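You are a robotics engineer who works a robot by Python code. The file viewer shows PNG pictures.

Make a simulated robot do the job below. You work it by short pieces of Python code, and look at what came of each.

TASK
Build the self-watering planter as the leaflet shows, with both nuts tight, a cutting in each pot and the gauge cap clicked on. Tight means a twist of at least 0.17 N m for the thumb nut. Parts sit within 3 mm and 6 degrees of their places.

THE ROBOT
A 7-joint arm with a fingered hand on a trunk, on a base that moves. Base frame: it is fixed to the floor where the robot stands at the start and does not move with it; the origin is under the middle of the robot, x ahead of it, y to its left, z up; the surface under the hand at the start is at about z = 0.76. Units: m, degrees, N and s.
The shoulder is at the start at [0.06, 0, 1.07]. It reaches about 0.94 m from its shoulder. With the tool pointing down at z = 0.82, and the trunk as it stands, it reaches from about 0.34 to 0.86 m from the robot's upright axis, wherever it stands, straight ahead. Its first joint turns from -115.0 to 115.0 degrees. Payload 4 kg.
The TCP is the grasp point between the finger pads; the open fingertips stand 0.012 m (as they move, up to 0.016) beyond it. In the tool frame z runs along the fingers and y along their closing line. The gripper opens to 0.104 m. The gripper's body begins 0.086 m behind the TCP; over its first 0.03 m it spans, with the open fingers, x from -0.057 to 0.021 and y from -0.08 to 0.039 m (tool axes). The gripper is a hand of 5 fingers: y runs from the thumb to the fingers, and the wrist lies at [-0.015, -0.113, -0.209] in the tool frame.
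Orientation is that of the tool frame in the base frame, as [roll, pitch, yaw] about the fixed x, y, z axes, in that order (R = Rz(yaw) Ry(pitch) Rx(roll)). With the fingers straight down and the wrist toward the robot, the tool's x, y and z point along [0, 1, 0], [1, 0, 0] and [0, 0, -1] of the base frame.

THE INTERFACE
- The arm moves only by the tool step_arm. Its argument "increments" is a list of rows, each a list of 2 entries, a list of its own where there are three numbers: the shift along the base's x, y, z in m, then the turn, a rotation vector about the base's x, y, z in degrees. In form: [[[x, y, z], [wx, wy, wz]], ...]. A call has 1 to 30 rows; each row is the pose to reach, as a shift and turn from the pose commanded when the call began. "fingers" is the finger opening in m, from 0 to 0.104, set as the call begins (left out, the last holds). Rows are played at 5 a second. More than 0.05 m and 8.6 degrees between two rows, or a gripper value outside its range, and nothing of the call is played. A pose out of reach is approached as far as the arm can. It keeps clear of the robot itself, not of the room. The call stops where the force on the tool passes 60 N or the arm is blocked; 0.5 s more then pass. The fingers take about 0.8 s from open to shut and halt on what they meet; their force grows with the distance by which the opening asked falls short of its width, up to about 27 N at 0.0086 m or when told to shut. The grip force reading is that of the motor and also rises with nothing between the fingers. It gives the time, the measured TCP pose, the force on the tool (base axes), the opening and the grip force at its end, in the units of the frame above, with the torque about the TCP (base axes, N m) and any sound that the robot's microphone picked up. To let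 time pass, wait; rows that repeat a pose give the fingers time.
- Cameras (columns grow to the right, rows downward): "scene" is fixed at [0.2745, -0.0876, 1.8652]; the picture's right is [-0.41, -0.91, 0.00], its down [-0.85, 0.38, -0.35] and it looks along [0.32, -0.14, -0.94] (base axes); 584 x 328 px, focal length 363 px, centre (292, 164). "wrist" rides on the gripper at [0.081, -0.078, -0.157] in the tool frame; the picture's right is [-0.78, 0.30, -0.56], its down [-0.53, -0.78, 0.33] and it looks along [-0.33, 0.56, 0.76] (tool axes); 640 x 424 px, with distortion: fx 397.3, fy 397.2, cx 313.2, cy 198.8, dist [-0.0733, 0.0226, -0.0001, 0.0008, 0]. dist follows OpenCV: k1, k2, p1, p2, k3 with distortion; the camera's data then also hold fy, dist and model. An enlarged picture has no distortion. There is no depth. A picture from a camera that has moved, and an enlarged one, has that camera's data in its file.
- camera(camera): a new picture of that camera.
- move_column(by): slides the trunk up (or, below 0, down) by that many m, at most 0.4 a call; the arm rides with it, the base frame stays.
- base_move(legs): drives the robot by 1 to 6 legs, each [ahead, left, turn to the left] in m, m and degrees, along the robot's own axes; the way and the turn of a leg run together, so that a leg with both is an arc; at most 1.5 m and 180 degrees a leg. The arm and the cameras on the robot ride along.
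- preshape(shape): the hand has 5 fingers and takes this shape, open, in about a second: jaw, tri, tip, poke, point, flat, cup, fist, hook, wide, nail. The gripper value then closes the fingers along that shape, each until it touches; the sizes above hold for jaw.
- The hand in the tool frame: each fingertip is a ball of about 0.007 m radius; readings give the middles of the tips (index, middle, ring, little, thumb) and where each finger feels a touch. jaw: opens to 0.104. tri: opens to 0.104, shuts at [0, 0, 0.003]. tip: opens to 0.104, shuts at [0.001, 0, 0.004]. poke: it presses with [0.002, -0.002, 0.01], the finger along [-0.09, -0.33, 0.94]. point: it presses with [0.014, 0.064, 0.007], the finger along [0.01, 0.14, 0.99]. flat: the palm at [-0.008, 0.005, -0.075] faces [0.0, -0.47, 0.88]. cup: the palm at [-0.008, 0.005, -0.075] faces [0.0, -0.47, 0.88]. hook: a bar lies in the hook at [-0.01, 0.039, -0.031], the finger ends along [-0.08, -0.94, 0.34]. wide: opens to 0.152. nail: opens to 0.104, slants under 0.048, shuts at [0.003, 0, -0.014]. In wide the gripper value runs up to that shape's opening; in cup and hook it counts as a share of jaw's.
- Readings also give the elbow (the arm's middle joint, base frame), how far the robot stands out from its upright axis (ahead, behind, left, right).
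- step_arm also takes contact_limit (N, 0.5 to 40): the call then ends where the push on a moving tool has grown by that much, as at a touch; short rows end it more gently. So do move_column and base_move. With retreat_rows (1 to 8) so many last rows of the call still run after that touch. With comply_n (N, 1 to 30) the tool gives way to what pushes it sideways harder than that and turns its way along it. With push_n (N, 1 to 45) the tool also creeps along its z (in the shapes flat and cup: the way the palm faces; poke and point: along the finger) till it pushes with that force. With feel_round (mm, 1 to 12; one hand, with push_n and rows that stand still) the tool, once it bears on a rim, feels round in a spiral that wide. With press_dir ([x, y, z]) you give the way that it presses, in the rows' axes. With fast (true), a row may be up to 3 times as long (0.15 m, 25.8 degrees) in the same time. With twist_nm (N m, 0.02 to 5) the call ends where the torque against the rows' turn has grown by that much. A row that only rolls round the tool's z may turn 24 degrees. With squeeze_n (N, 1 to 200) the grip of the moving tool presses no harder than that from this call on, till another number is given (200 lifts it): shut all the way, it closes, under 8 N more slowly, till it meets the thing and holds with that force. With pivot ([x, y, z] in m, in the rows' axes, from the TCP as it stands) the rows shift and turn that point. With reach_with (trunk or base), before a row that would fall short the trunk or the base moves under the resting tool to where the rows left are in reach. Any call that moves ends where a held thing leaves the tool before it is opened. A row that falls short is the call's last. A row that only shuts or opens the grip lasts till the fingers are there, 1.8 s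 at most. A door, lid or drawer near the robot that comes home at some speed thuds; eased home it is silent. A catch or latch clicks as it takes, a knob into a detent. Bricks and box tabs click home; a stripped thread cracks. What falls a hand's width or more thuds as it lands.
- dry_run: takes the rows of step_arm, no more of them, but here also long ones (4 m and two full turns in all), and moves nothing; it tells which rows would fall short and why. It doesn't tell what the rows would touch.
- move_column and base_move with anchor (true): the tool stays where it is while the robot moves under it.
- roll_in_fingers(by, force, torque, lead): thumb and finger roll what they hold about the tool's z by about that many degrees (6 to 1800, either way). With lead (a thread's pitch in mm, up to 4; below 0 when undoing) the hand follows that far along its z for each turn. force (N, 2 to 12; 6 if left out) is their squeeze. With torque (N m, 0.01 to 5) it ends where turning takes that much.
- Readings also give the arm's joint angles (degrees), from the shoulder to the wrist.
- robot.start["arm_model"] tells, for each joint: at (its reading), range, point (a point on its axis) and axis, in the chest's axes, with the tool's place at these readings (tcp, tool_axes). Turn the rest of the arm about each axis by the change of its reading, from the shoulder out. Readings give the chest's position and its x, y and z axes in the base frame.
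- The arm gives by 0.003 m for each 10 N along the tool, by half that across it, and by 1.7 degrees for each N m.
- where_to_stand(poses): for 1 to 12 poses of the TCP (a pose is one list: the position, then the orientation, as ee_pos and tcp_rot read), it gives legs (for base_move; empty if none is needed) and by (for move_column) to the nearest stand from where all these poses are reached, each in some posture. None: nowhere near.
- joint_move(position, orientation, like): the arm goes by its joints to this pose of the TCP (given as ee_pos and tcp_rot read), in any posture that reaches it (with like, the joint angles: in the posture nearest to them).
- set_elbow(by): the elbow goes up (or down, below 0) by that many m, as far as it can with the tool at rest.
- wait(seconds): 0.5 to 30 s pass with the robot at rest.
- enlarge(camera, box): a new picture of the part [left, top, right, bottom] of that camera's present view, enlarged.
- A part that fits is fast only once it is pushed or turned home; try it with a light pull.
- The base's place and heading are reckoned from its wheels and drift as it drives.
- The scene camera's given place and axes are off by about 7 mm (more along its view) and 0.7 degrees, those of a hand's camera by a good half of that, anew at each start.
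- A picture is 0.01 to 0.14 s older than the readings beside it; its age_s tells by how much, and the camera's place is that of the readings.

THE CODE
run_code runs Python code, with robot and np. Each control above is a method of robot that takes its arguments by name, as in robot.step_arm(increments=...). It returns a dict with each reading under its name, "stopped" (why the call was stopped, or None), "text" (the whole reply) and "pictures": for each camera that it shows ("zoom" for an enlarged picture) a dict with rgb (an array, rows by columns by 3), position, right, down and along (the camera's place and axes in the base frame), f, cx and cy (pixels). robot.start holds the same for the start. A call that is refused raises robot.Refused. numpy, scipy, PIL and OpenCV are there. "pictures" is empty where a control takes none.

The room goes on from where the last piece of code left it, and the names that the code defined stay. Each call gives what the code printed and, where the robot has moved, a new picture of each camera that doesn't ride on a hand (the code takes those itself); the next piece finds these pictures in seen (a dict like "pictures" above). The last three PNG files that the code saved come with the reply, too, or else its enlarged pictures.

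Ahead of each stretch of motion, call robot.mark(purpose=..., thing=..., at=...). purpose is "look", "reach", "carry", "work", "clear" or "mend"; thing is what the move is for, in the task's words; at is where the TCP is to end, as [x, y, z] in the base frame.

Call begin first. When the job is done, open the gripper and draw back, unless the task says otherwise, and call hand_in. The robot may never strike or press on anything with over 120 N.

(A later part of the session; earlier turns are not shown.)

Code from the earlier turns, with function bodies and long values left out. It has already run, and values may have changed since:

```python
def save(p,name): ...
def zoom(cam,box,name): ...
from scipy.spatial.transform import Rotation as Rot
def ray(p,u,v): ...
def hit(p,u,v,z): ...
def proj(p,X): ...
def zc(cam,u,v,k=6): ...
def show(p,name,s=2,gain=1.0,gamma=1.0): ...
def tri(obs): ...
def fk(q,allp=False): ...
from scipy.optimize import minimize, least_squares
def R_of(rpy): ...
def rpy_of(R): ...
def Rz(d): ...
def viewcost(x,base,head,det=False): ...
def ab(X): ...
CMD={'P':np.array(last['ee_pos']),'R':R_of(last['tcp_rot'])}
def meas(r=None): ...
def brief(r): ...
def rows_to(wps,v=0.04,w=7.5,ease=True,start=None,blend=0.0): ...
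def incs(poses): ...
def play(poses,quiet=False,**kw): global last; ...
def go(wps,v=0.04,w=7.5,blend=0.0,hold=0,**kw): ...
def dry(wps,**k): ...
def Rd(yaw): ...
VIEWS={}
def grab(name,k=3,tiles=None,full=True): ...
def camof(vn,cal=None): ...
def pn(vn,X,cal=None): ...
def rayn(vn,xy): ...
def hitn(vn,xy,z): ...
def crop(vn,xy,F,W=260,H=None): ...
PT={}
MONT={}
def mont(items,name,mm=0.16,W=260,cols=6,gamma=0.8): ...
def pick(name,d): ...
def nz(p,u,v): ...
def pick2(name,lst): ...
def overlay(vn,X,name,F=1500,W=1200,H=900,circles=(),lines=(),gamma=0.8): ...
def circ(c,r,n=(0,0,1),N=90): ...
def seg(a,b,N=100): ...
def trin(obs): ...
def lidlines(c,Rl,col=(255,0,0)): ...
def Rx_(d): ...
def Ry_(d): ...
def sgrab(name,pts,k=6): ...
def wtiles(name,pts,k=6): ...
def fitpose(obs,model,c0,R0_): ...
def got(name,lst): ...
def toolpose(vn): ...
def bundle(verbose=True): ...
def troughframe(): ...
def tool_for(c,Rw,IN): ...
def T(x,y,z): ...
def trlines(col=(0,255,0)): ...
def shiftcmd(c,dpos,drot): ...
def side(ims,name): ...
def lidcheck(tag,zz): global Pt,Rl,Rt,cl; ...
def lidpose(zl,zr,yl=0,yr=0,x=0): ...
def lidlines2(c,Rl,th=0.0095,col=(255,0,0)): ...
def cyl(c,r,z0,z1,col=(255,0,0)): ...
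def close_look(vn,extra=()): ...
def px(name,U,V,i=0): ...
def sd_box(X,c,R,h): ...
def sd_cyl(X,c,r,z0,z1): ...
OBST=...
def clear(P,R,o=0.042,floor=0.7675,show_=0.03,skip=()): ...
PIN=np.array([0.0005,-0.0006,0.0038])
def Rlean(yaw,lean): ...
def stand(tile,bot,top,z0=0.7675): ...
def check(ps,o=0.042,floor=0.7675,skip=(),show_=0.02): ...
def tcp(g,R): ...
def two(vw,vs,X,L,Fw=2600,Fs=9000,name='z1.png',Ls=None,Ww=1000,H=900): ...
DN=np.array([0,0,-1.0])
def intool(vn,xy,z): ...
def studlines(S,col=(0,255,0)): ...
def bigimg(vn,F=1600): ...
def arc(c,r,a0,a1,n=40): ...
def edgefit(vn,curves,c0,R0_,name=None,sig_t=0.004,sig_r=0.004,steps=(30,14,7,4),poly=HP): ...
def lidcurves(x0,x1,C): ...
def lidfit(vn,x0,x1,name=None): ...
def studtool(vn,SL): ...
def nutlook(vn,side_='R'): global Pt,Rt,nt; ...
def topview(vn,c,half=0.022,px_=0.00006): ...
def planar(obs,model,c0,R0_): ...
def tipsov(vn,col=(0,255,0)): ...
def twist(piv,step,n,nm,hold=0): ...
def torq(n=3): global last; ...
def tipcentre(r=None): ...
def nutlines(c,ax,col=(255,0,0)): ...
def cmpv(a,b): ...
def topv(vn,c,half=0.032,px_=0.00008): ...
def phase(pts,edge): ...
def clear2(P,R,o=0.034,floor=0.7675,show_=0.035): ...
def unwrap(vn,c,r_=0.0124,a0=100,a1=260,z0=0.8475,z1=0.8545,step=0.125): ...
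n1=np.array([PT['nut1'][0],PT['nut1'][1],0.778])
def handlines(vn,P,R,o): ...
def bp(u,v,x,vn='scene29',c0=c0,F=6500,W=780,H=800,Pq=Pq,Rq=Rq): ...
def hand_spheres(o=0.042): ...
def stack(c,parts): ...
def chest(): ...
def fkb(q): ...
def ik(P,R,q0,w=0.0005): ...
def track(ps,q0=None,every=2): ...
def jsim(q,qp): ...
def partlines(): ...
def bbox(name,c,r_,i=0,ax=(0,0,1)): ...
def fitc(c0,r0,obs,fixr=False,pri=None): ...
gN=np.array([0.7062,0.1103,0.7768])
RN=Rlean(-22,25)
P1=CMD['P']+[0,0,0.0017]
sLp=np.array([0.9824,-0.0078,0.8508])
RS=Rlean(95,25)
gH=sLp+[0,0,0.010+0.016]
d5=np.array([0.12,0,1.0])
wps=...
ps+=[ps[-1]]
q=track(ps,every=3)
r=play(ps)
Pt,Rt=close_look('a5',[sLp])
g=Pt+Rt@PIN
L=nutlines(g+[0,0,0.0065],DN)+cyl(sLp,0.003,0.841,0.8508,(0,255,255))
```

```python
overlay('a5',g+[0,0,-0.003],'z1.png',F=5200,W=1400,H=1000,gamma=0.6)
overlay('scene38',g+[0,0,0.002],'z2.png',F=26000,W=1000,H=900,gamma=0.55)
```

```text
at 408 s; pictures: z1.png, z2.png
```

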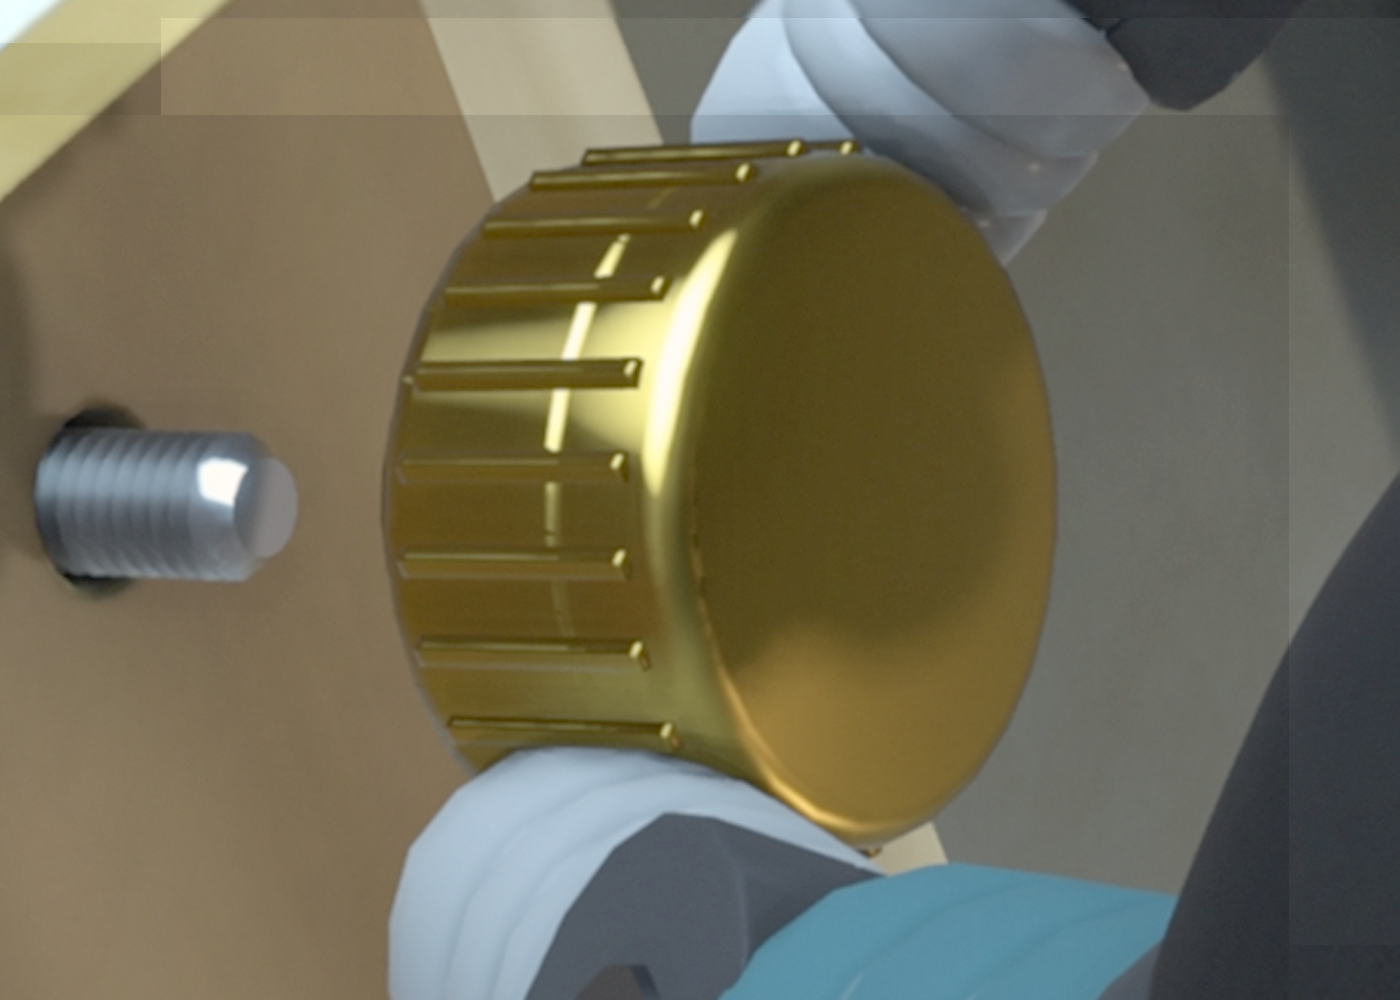

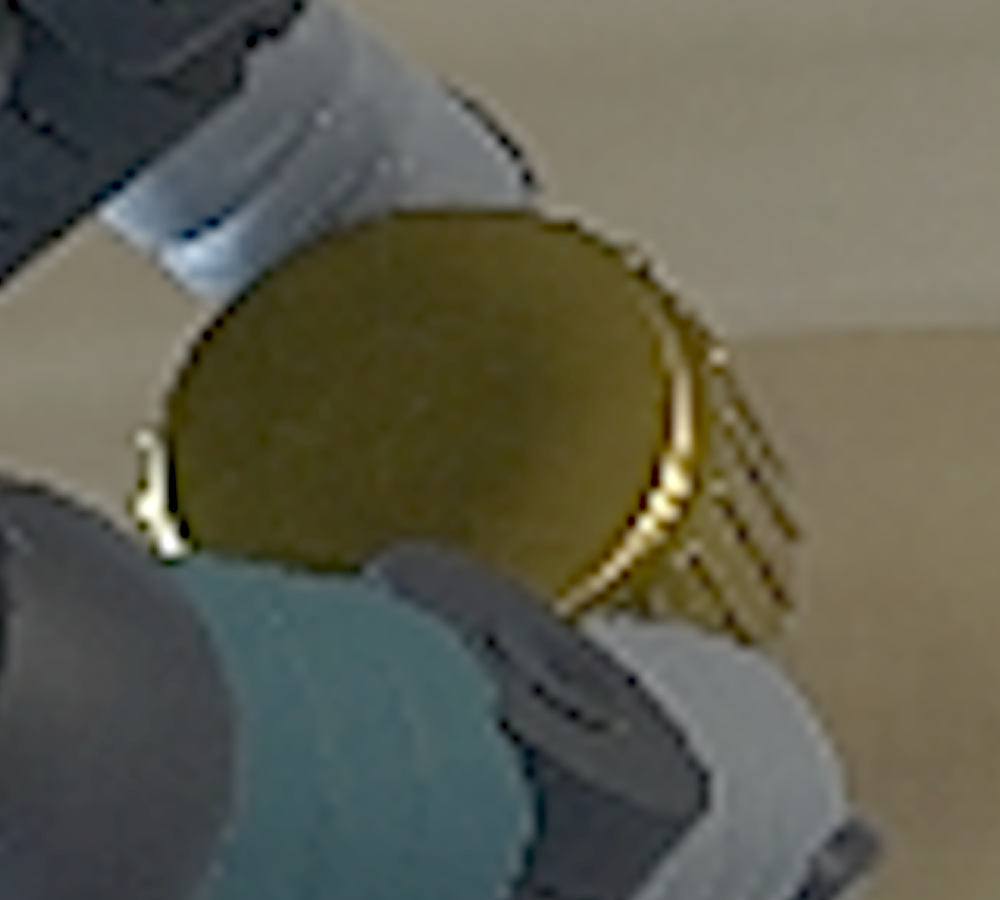

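```python
tops=[(847,148),(795,148),(744,172),(697,217),(658,285),(631,370),(618,463),(620,559),(637,651),(667,733)]
bots=[None,(583,158),(531,181),(484,228),(446,296),(417,377),(402,469),(402,561),(419,650),(451,727)]
def ribfit(name,tops,bots,c0,rr_=0.0122,i=0):
    vn=MONT[name][i][0]; C=camof(vn)[0]; a0=np.arctan2(*(C-c0)[[1,0]])
    def model(x,sg):
        Q=Rot.from_rotvec([x[3],x[4],0]).as_matrix(); k=np.arange(len(tops)); an=x[5]+sg*np.radians(15)*k
        e=np.c_[np.cos(an),np.sin(an),0*an]*rr_
        return x[:3]+(e+[0,0,x[6]/2])@Q.T,x[:3]+(e-[0,0,x[6]/2])@Q.T,Q[:,2]
    best=None
    for sg in (1,-1):
        def f(x):
            A,B,_=model(x,sg); o=[]
            for k in range(len(tops)):
                if tops[k]: o+=list((pn(vn,A[k])-px(name,*tops[k],i)[1])*5000)
                if bots[k]: o+=list((pn(vn,B[k])-px(name,*bots[k],i)[1])*5000*0.6)
            return np.array(o)
        s=least_squares(f,np.r_[c0,0,0,a0-sg*np.radians(15)*len(tops)/2,0.009],x_scale=[.001]*3+[.05]*3+[.001])
        if best is None or s.cost<best[0].cost: best=(s,sg)
    s,sg=best; ax=model(s.x,sg)[2]
    print('centre',s.x[:3].round(4),'axis',ax.round(3),'tilt',np.degrees(np.arccos(ax[2])).round(1),'len',s.x[6].round(4),'rms',np.sqrt((s.fun**2).mean()).round(2),'phase',np.degrees(s.x[5])%15)
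    return s.x[:3],ax
cN,aN=ribfit('z1.png',tops,bots,g)
print('in tool',(Rt.T@(cN-Pt)).round(4),(Rt.T@aN).round(3),'expected axis',(Rt.T@[0,0,1]).round(3))
stw=px('z1.png',267,508)
print(hitn(*stw,0.8508),hitn(*stw,0.8495))
MONT['a5z']=MONT['z1.png']; MONT['s38z']=MONT['z2.png']
ims=[overlay(v,sLp,None,F=26000,W=750,H=700,gamma=0.7,lines=cyl(sLp,0.003,0.841,0.8508,(255,0,0))) for v in ('scene22','scene19')]
side(ims,'z1.png')
for v in VIEWS:
    if v.startswith('scene'):
        xy=pn(v,sLp); print(v,[round(t['f']) for t in VIEWS[v]['tiles'] if 0<t['cx']+t['f']*xy[0]<584 and 0<t['cy']+t['f']*xy[1]<328],end='; ')
```

```text
centre [0.9779 0.0003 0.8802] axis [0.01  0.037 0.999] tilt 2.2 len 0.0095 rms 0.88 phase 0.39490649324691773
in tool [ 0.0052 -0.0042 -0.0023] [-0.388  0.012 -0.922] expected axis [-0.421 -0.001 -0.907]
[ 0.9824 -0.0082  0.8508] [ 0.9833 -0.0094  0.8495]
scene [2175]; scene1 []; scene2 [2176]; scene3 [2176]; scene4 [2176]; scene5 [2176]; scene6 [2176]; scene7 [2175]; scene8 []; scene9 [2175]; scene10 []; scene11 []; scene12 []; scene13 []; scene14 []; scene15 []; scene16 []; scene17 []; scene18 []; scene19 []; scene20 [2175]; scene21 [2175]; scene22 [2175]; scene23 [2176, 2175]; scene24 []; scene25 []; scene26 []; scene27 []; scene28 []; scene29 []; scene30 []; scene31 []; scene32 []; scene33 []; scene34 []; scene35 []; scene36 []; scene37 []; scene38 [2178];
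at 408 s; pictures: z1.png
```

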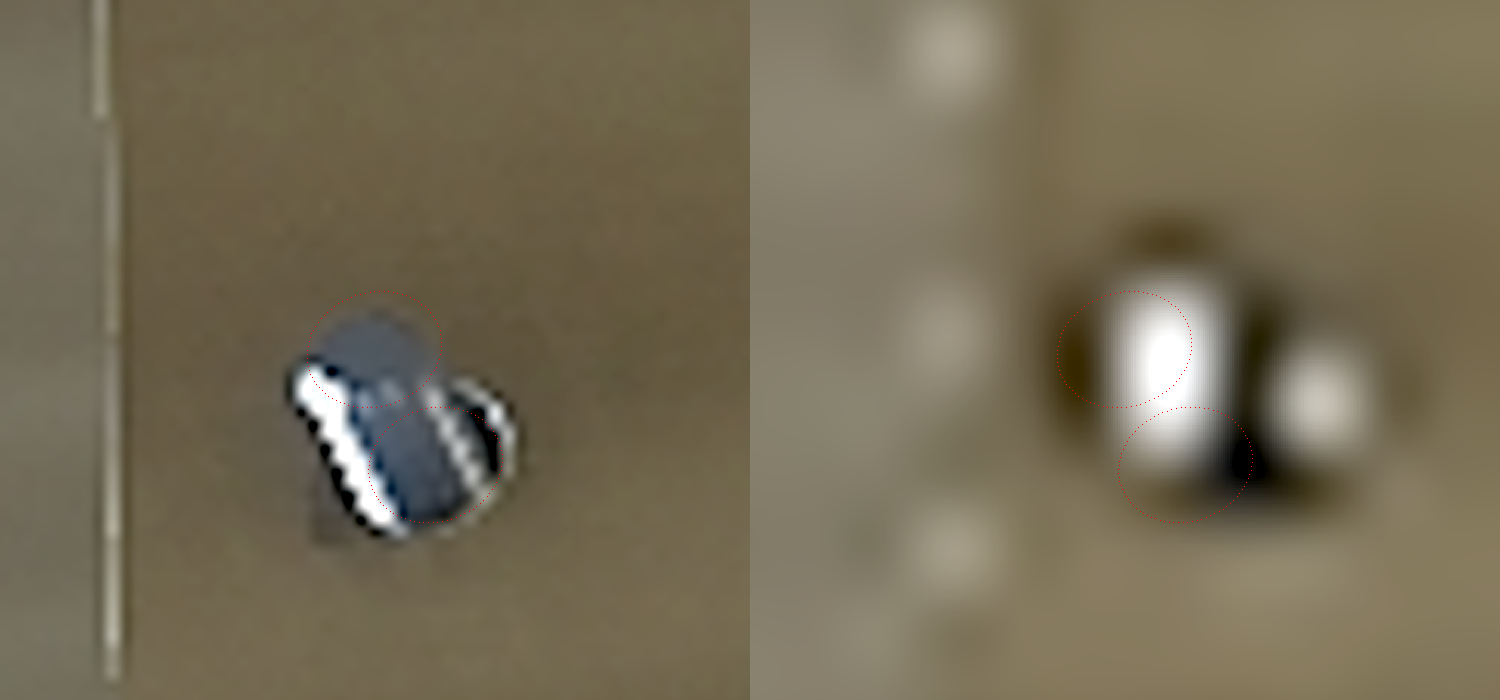

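```python
Cw=camof('a5')[0]
def nutmodel(c,ax,s,ph):
    Q=Rot.from_rotvec(np.cross([0,0,1],ax)).as_matrix(); L=[]
    for k in range(24):
        an=np.radians(ph+15*k); e=np.array([np.cos(an),np.sin(an),0])*0.0122*s
        L.append((seg(c+Q@(e+[0,0,0.00475*s]),c+Q@(e-[0,0,0.00475*s]),14),(255,0,0)))
    L.append((circ(c+ax*0.0062,0.0111,ax,200),(0,255,0)))
    return L
ims=[]
for s in (1.03,1.045):
    c_=Cw+(cN-Cw)*s; print(s,c_.round(4))
    ims.append(overlay('scene38',g+[0,0,0.002],None,F=24000,W=780,H=700,gamma=0.55,lines=nutmodel(c_,aN,s,0.39)))
side(ims,'z2.png')
a=overlay('scene23',sLp,None,F=20000,W=780,H=900,gamma=0.7,lines=cyl(sLp,0.003,0.841,0.8508,(255,0,0)))
b=overlay('scene38',sLp,None,F=20000,W=780,H=900,gamma=0.7)
side([a,b],'z1.png'); MONT['s23z']=[('scene23',None,pn('scene23',sLp),20000,390,450)]
a=overlay('scene23',T(0.17,-0.03,0.02),None,F=20000,W=780,H=600,gamma=0.7)
b=overlay('scene38',T(0.17,-0.03,0.02),None,F=20000,W=780,H=600,gamma=0.7)
side([a,b],'z3.png')
```

```text
1.03 [ 0.9805 -0.0035  0.8769]
1.045 [ 0.9818 -0.0054  0.8753]
at 408 s; pictures: z2.png, z1.png, z3.png
```

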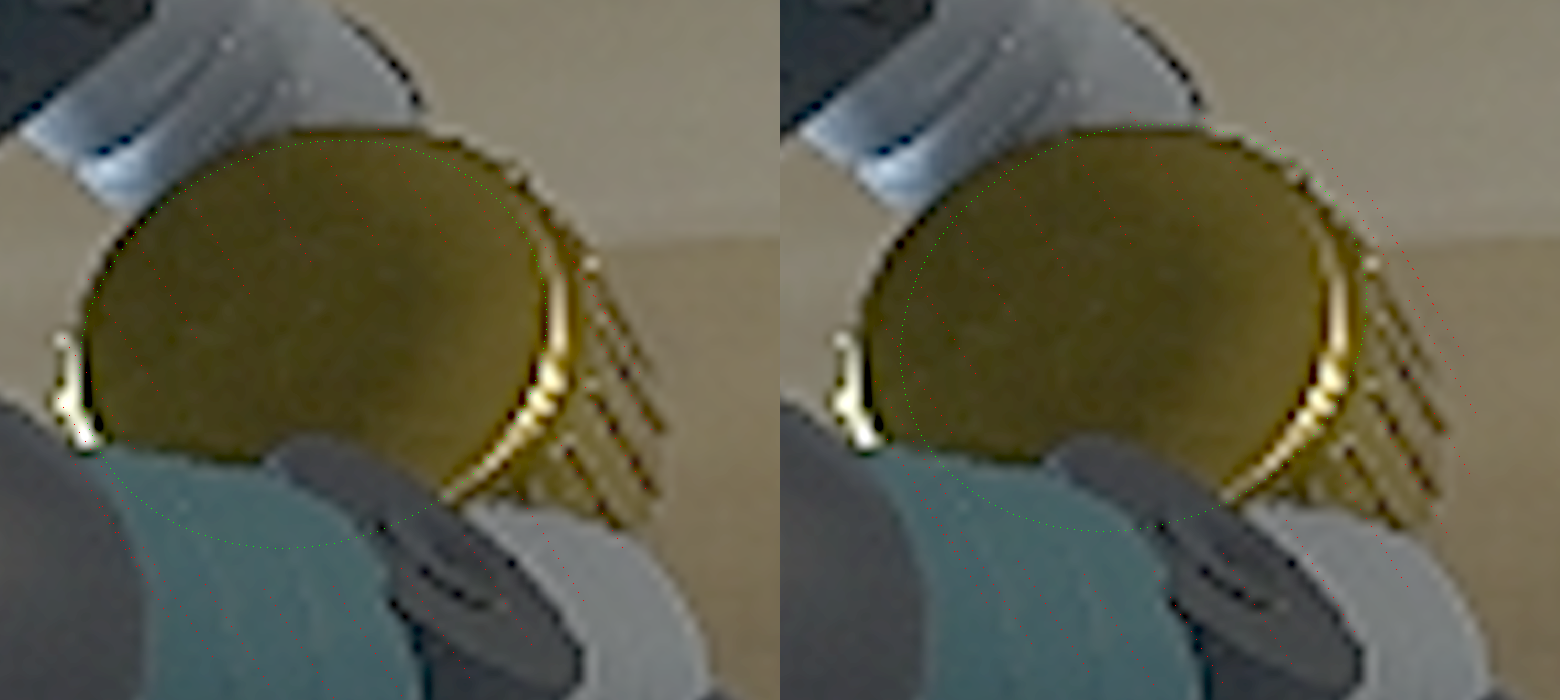

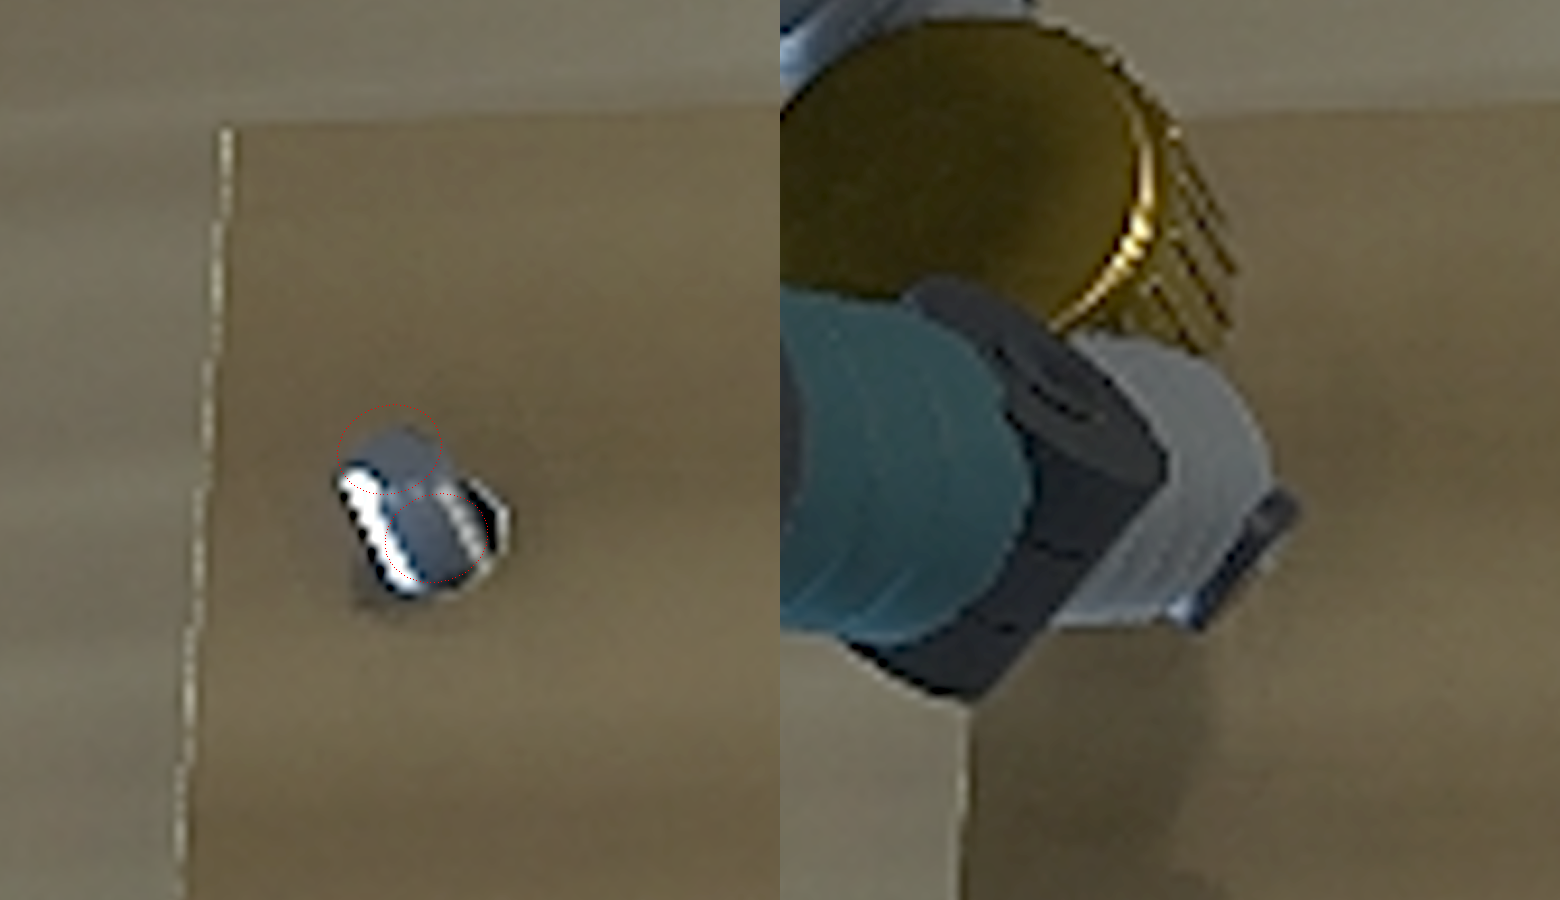

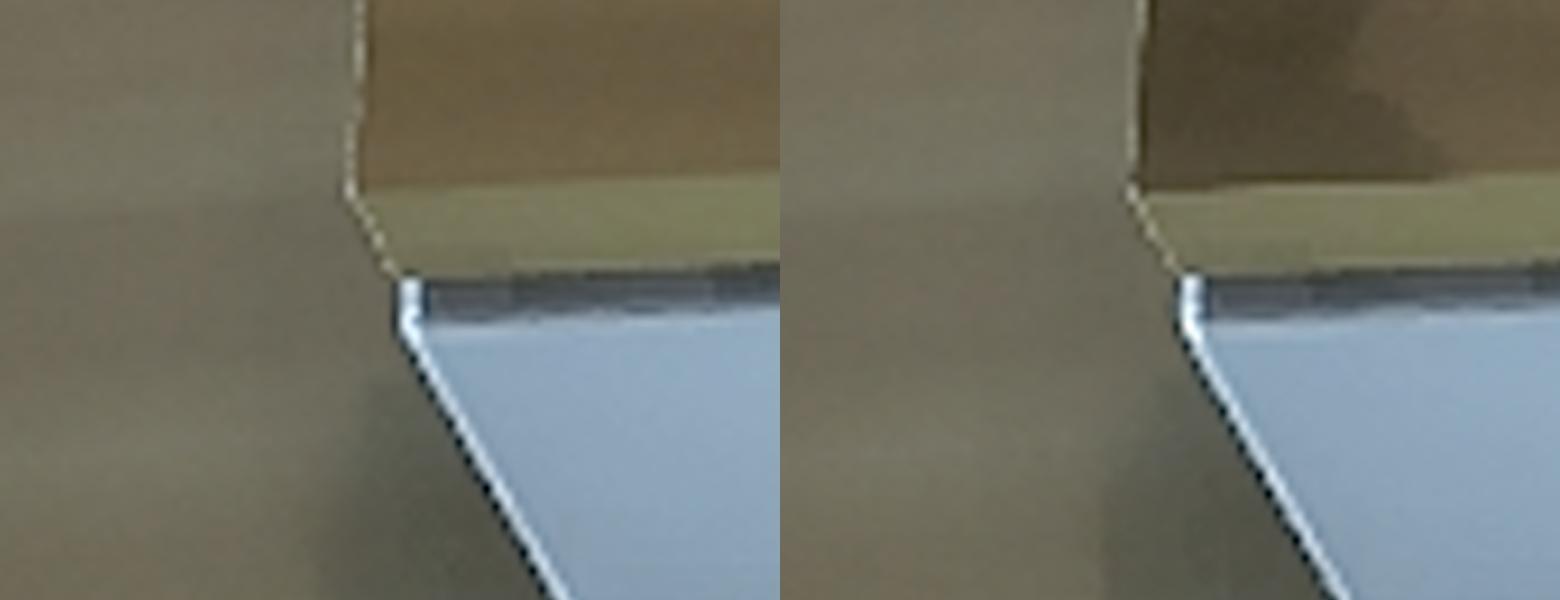

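```python
c103=Cw+(cN-Cw)*1.03
Xn,e1=trin([('a5',pn('a5',cN)),('scene38',pn('scene38',c103)+np.array([2,-7])/24000)])
Xs,e2=trin([stw,px('s23z',396,457)])
print(Xn.round(4),e1,Xs.round(4),e2)
boss=Xn-aN*0.0105
print('boss bottom',boss.round(4),'offset to stud',((Xs-boss)*1000).round(1),'scale',np.linalg.norm(Xn-Cw)/np.linalg.norm(cN-Cw))
NUT_T=Rt.T@(Xn-Pt); NUT_A=Rt.T@aN; print(NUT_T.round(4)); print(CMD['P'],Pt)
```

```text
[ 0.9808 -0.0037  0.8768] [0.13, 0.13] [ 0.9821 -0.008   0.8508] [0.25, 0.25]
boss bottom [ 0.9807 -0.0041  0.8663] offset to stud [  1.4  -3.9 -15.5] scale 1.0316576476923078
[ 0.0027 -0.0017  0.0026]
[ 0.9829 -0.0066  0.8805] [ 0.9826 -0.005   0.8803]
at 408 s; pictures: none, as the robot has not moved
```

```python
cc=CMD['P']+CMD['R']@(NUT_T-NUT_A*0.0105)
P2,R2=shiftcmd(cc,np.array([0.0014,-0.0039,-0.013]),[2.1,-0.6,0])
ps=rows_to([(P2,R2)],v=0.005); ps+=[ps[-1]]*2
r=play(ps,contact_limit=2)
Pt,Rt=close_look('a6',[sLp]); sgrab('scene39',[sLp])
cn_=Pt+Rt@NUT_T; an_=Rt@NUT_A; print(cn_.round(4),an_.round(3))
overlay('a6',cn_+[0,0,-0.008],'z1.png',F=5200,W=1400,H=1000,gamma=0.6,lines=cyl(Xs,0.003,0.841,0.8508,(0,255,255))+[(circ(cn_+an_*0.0062,0.0111,an_,200),(0,255,0))])
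overlay('scene39',cn_,'z2.png',F=24000,W=1000,H=900,gamma=0.55,lines=nutmodel(cn_,an_,1.03,0.39))
```

```text
time_s=409.6 | stopped=None | ee_pos=[0.9844, -0.0106, 0.8678] | tcp_rot=[179.2, 23.2, 94.8] | contact_force=[-0.5, 0.6, -0.7] | wrist_torque=[0.01, 0.01, 0.01] | grip_width=0.0194 | grip_force=8.3 | joint angles=[-31.1, 70.8, -10.9, 55.9, -38.2, 20.4, 31.4] {'mean force': [0.07, 0.15, -0.55], 'touch': [[0.0011, 0.0113, 0.0031], None, None, None, [0.0015, -0.0125, 0.0028]], "joints allow a turn about the tool's z of": [70.0, -60.0]}
[ 0.9821 -0.0082  0.8643] [-0.001  0.006  1.   ]
at 410 s; pictures: scene, z1.png, z2.png
```

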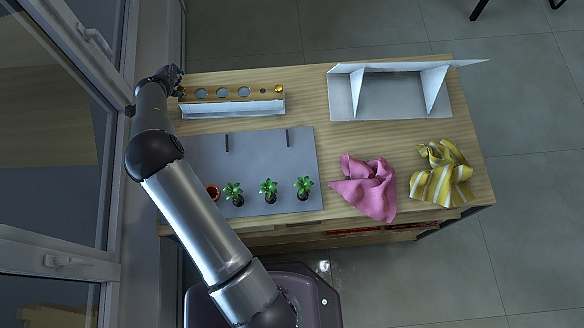

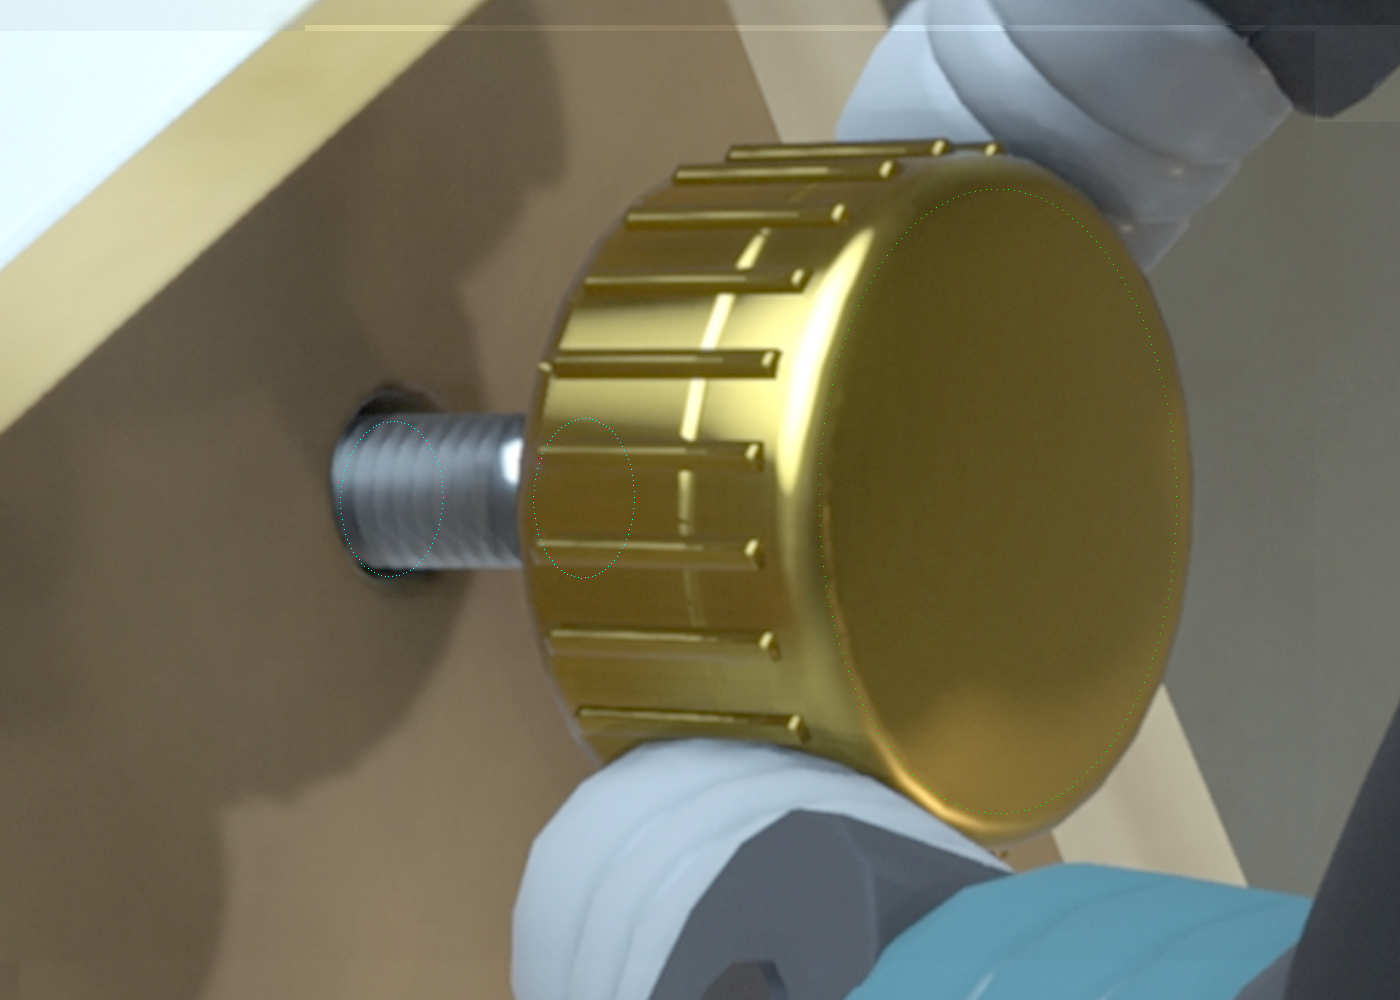

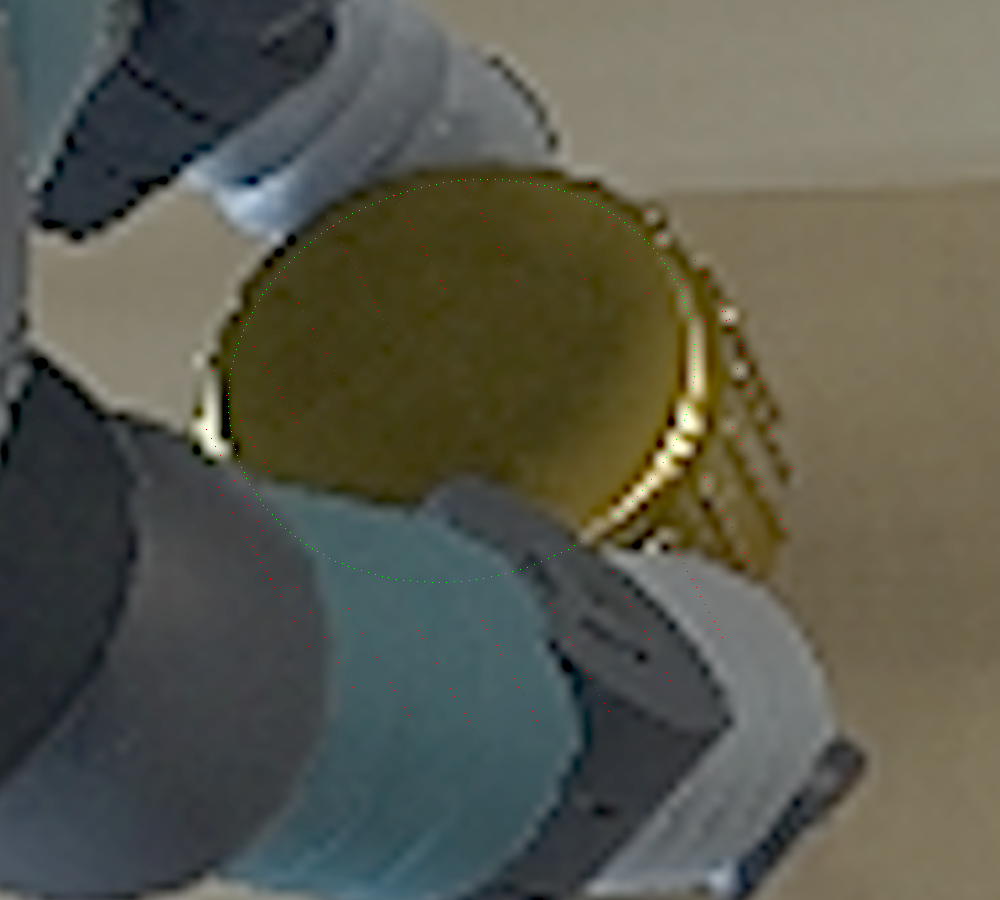

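```python
P0=CMD['P'].copy(); R2=CMD['R'].copy()
ps=[(P0+[0.0001,0.0001,-0.0012*k],R2) for k in range(1,11)]
r=play(ps,contact_limit=2)
print(r['fingertips'])
Pt,Rt=close_look('a7',[sLp]); sgrab('scene40',[sLp])
cn_=Pt+Rt@NUT_T; an_=Rt@NUT_A; print(cn_.round(4),an_.round(3))
L=cyl(Xs,0.003,0.841,0.8508,(0,255,255))+[(circ(cn_+an_*0.0062,0.0111,an_,200),(0,255,0))]
two('a7','scene40',cn_+[0,0,-0.004],L,Fw=4200,Fs=16000)
```

```text
time_s=412.1 | stopped=stopped in row 10: the force on the tool changed by as much as was asked; the commanded pose now lies on the row's line, as far along as the tool got | ee_pos=[0.9854, -0.0096, 0.8597] | tcp_rot=[179.2, 23.2, 94.8] | contact_force=[0.0, 1.0, 1.9] | wrist_torque=[0.01, 0.04, 0.01] | grip_width=0.0194 | grip_force=7.8 | joint angles=[-31.3, 72.0, -11.4, 55.2, -38.1, 19.9, 31.9] {'touch': [[0.0014, 0.0106, 0.0028], None, None, None, [0.0007, -0.0125, 0.0032]], "joints allow a turn about the tool's z of": [60.0, -60.0], 'stopped in row 10': "the force on the tool changed by as much as was asked; the commanded pose now lies on the row's line, as far along as the tool got"}
[[0.001, 0.0156, 0.0043], [-0.0086, -0.0017, -0.0587], [-0.0248, -0.0044, -0.0661], [-0.0371, -0.0054, -0.071], [0.0007, -0.019, 0.003]]
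[ 0.9833 -0.0086  0.8558] [-0.001  0.008  1.   ]
at 412 s; pictures: scene, z1.png
```

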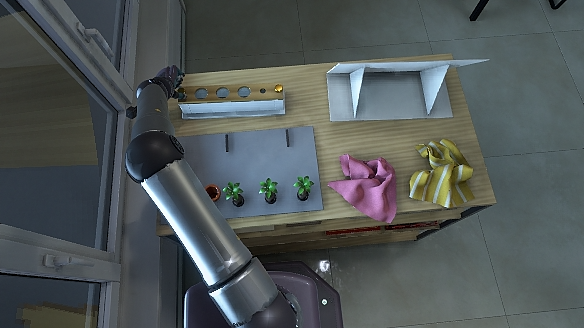

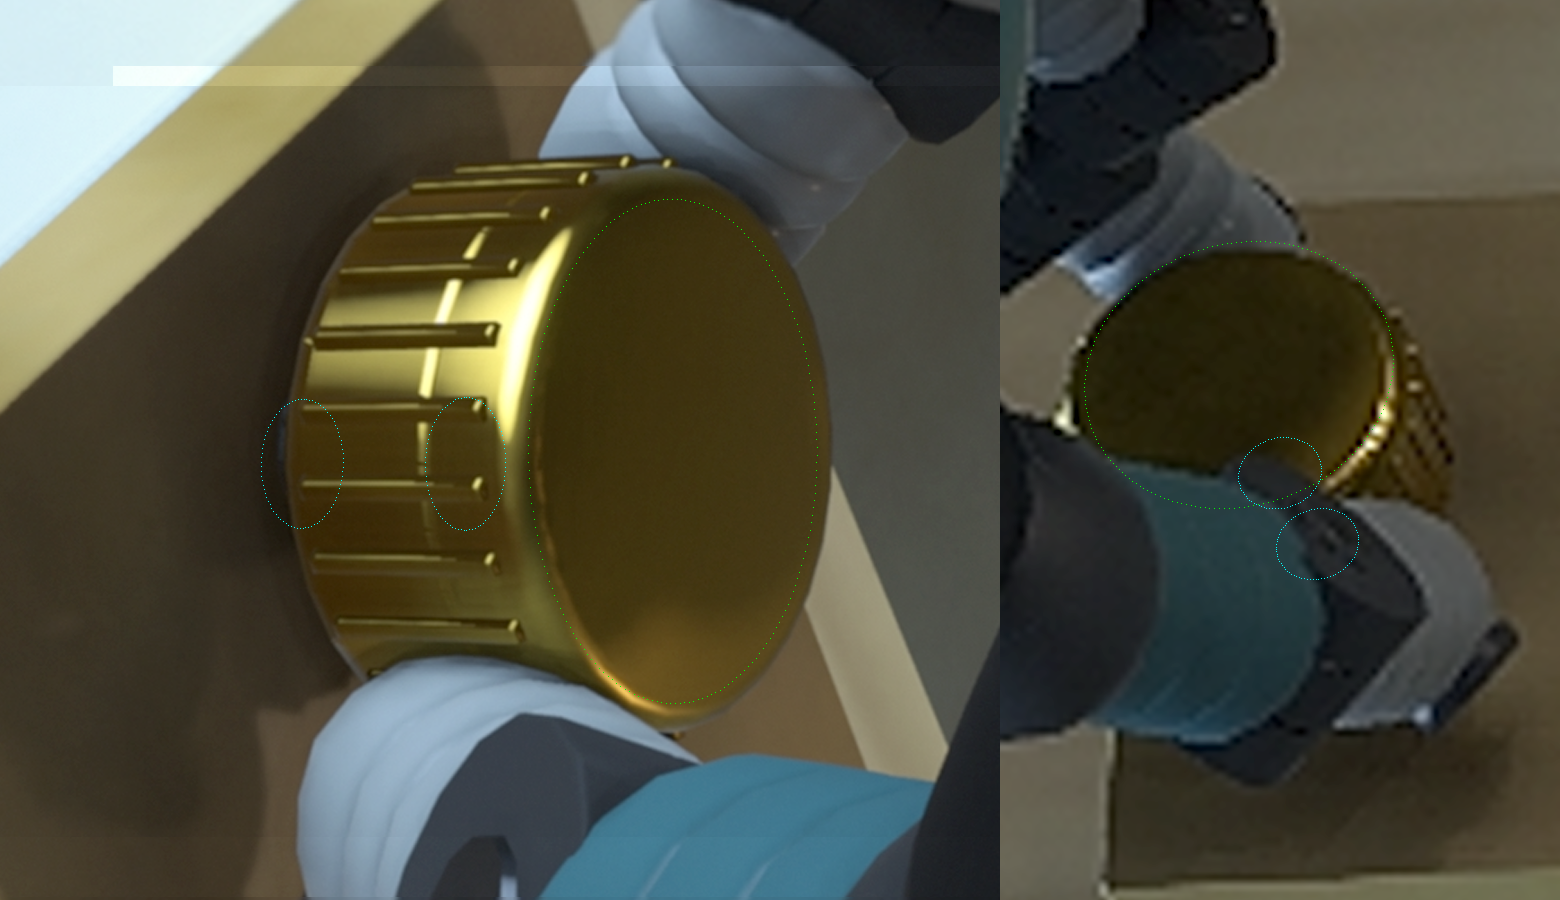

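```python
robot.mark(purpose='work',thing='thumb nut',at=CMD['P'].round(4).tolist())
CMD['P']=CMD['P']+[-0.0006,0.0004,-0.0003]
r=twist(NUT_T,5.0,4,0.12)
print(r['fingertips'])
Pt,Rt=close_look('a8',[sLp]); sgrab('scene41',[sLp])
cn_=Pt+Rt@NUT_T; an_=Rt@NUT_A; print(cn_.round(4),an_.round(3))
L=cyl(Xs,0.003,0.841,0.8508,(0,255,255))+[(circ(cn_+an_*0.0062,0.0111,an_,200),(0,255,0))]
two('a8','scene41',cn_+[0,0,-0.004],L,Fw=4200,Fs=16000)
```

```text
time_s=413.3 | stopped=None | ee_pos=[0.9846, -0.0119, 0.8579] | tcp_rot=[179.4, 22.8, 74.8] | contact_force=[1.7, 1.7, 0.0] | wrist_torque=[-0.03, -0.03, 0.02] | grip_width=0.0195 | grip_force=8.1 | joint angles=[-34.7, 77.8, -16.0, 43.1, -32.4, 38.8, 45.2] {'touch': [[0.0008, 0.0108, 0.0037], None, None, None, [-0.0003, -0.0125, 0.0012]], "joints allow a turn about the tool's z of": [30.0, -70.0]}
[[0.001, 0.0156, 0.0043], [-0.0086, -0.0017, -0.0587], [-0.0248, -0.0044, -0.0661], [-0.0371, -0.0054, -0.071], [0.0016, -0.0188, 0.0033]]
[ 0.9831 -0.0091  0.8551] [-0.    -0.002  1.   ]
at 413 s; pictures: scene, z1.png
```

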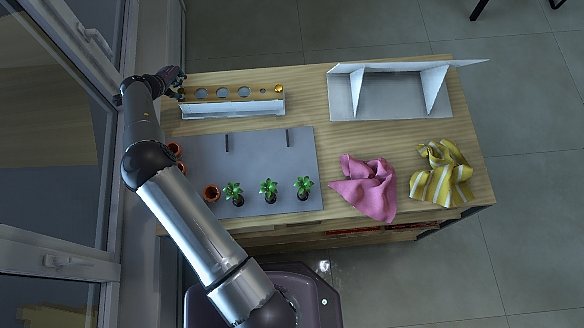

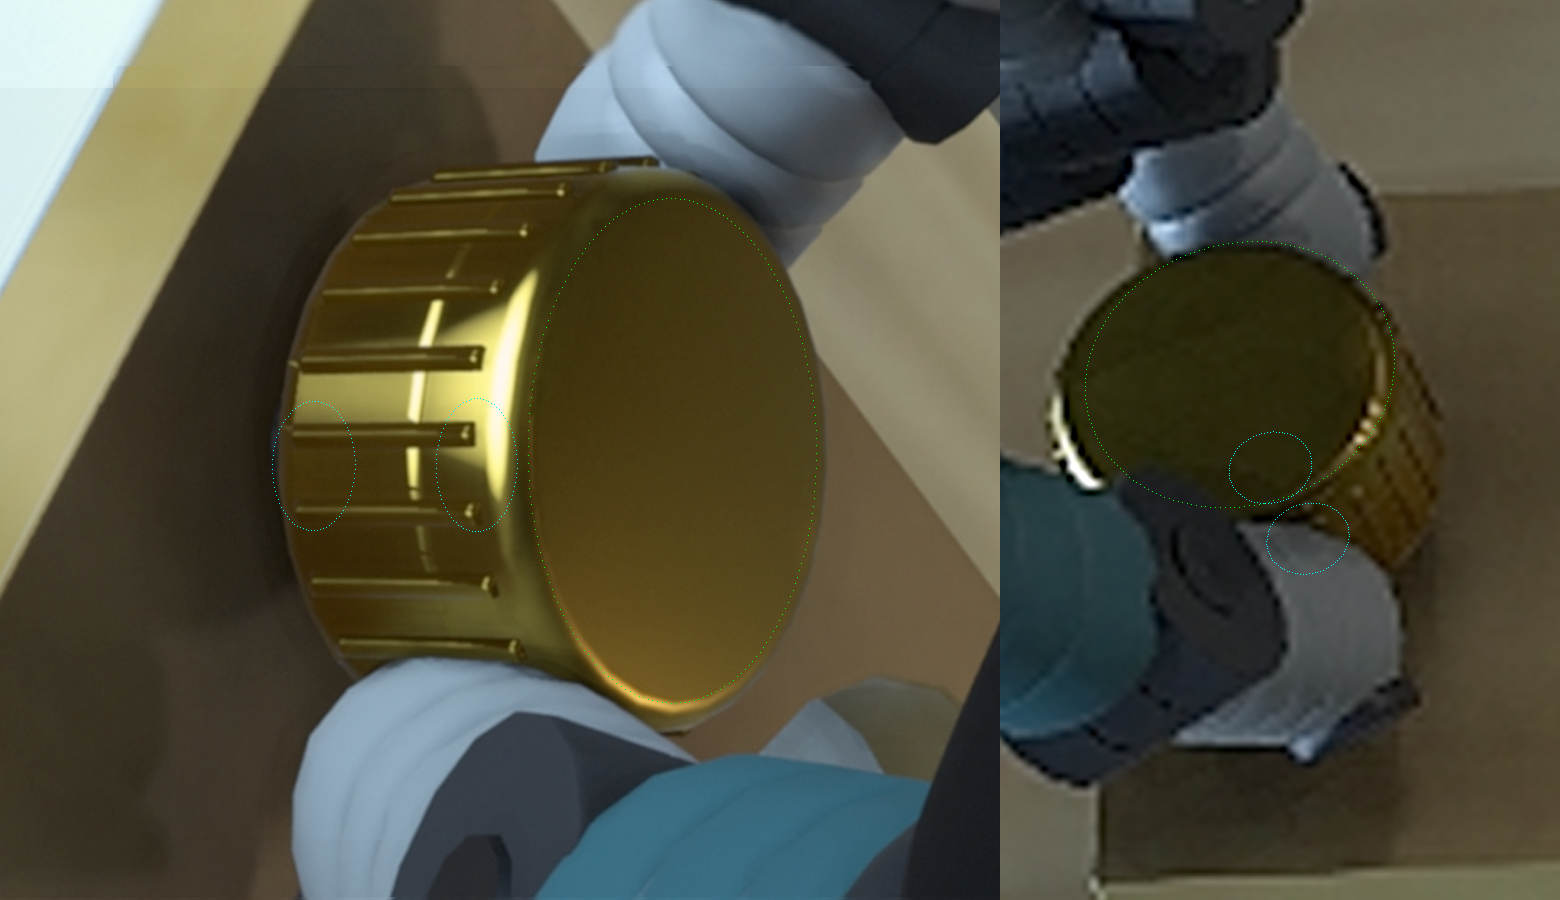

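```python
nL=np.array([0.9822,-0.0085,0.8553]); RU=Rd(84); PC=np.array([0.0003,-0.0013,0.0038])
PU=nL-RU@PC
robot.mark(purpose='reach',thing='thumb nut',at=PU.round(4).tolist())
P0,R0_=CMD['P'].copy(),CMD['R'].copy()
ps=[(P0,R0_)]+rows_to([(PU,RU)],w=6.5); ps+=[ps[-1]]
r=play(ps,fingers=0.035)
print(r['fingertips'])
Pt,Rt=close_look('a9',[sLp]); 
print(Pt+Rt@PC)
overlay('a9',Pt+Rt@PC,'z1.png',F=4200,W=1200,H=1100,gamma=0.6,lines=nutmodel(Pt+Rt@PC,np.array([0,0,1.]),1.032,0)+tipsov('a9'))
```

```text
time_s=415.8 | stopped=None | ee_pos=[0.9833, -0.0108, 0.8584] | tcp_rot=[-180.0, -0.2, 84.1] | contact_force=[0.1, 0.2, 0.3] | wrist_torque=[-0.03, 0.0, 0.01] | grip_width=0.0367 | grip_force=0.1 | joint angles=[-17.5, 70.5, 5.7, 55.3, -25.5, 18.6, 26.2] {"joints allow a turn about the tool's z of": [60.0, -60.0]}
[[0.0005, 0.0254, 0.0045], [-0.0086, -0.0042, -0.0484], [-0.0255, -0.0069, -0.0565], [-0.0362, -0.0086, -0.0615], [-0.0007, -0.0258, 0.0029]]
[ 0.9822 -0.0107  0.8539]
at 416 s; pictures: scene, z1.png
```

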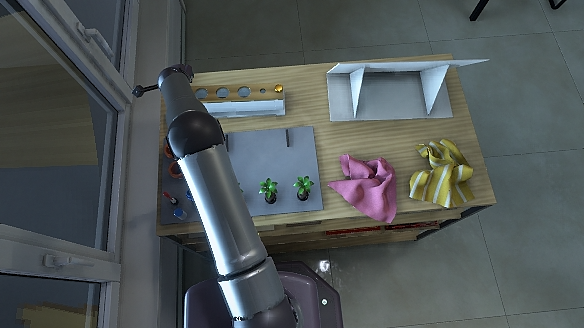

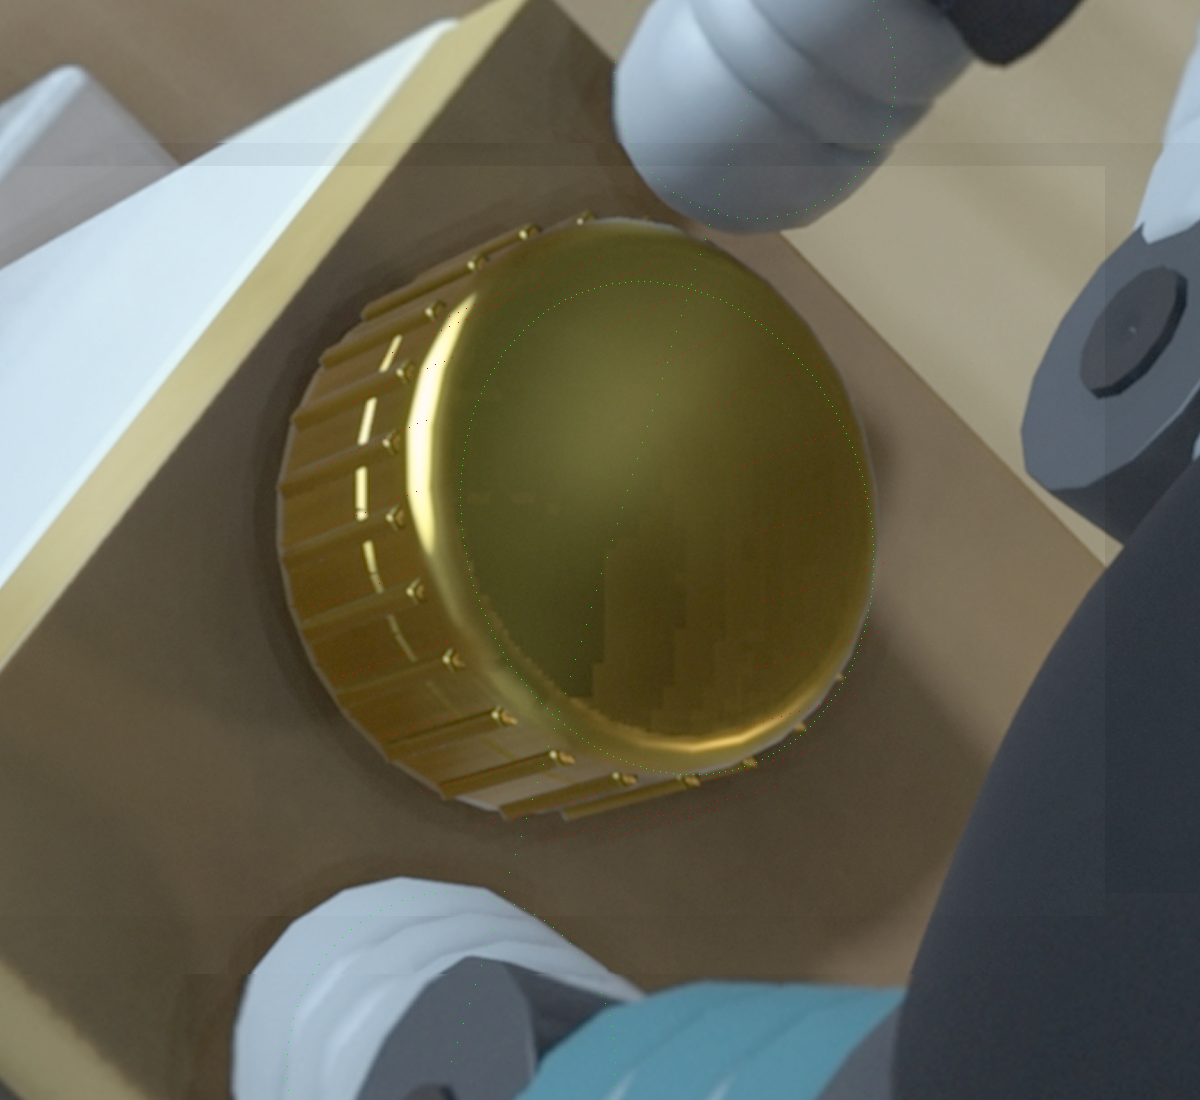

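```python
tops=[(586,217),(528,233),(476,264),(434,311),(404,372),(391,441),(394,517),(415,591),(451,659),(500,716),(558,756),(621,778),(686,780),(747,763),(800,726),(840,677)]
bots=[None,None,(365,316),(322,358),(294,419),(283,489),(283,557),(303,630),(338,697),(386,755),(441,796),(503,816),(565,816),None,None,None]
cN,aN=ribfit('z1.png',tops,bots,Pt+Rt@PC,rr_=0.01259)
t_=Rt.T@(cN-Pt); print('in tool',(t_*1000).round(1))
Ct=Rt.T@(camof('a9')[0]-Pt)
for zz_ in (0.001,0.002,0.003,0.004): print(zz_,((Ct+(t_-Ct)*(zz_-Ct[2])/(t_[2]-Ct[2]))*1000).round(1))
print(Pt,CMD['P'])
```

```text
centre [ 0.9822 -0.0079  0.8563] axis [0.003 0.014 1.   ] tilt 0.8 len 0.0101 rms 1.98 phase 11.9581072648101
in tool [ 3.1 -1.6  1.4]
0.001 [ 3.3 -1.8  1. ]
0.002 [ 2.8 -1.3  2. ]
0.003 [ 2.3 -0.8  3. ]
0.004 [ 1.8 -0.4  4. ]
[ 0.9835 -0.0112  0.8577] [ 0.9835 -0.0089  0.8591]
at 416 s; pictures: none, as the robot has not moved
```

```python
P1=CMD['P']+RU@[0.0022,0,-0.0011]
r=play([(P1,RU)]*2)
Pt,Rt=close_look('a10',[sLp]); print(Pt)
overlay('a10',Pt+Rt@PC,'z1.png',F=4200,W=1200,H=1100,gamma=0.6,lines=nutmodel(Pt+Rt@PC,np.array([0,0,1.]),1.032,11.96)+tipsov('a10'))
```

```text
time_s=416.3 | stopped=None | ee_pos=[0.9844, -0.0086, 0.8586] | tcp_rot=[-180.0, -0.3, 84.1] | contact_force=[0.1, 0.5, -0.4] | wrist_torque=[0.01, 0.04, 0.0] | grip_width=0.0367 | grip_force=0.0 | joint angles=[-17.6, 70.5, 5.8, 55.1, -25.5, 18.9, 26.3] {"joints allow a turn about the tool's z of": [60.0, -60.0]}
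[ 0.9856 -0.0089  0.8592]
at 416 s; pictures: scene, z1.png
```

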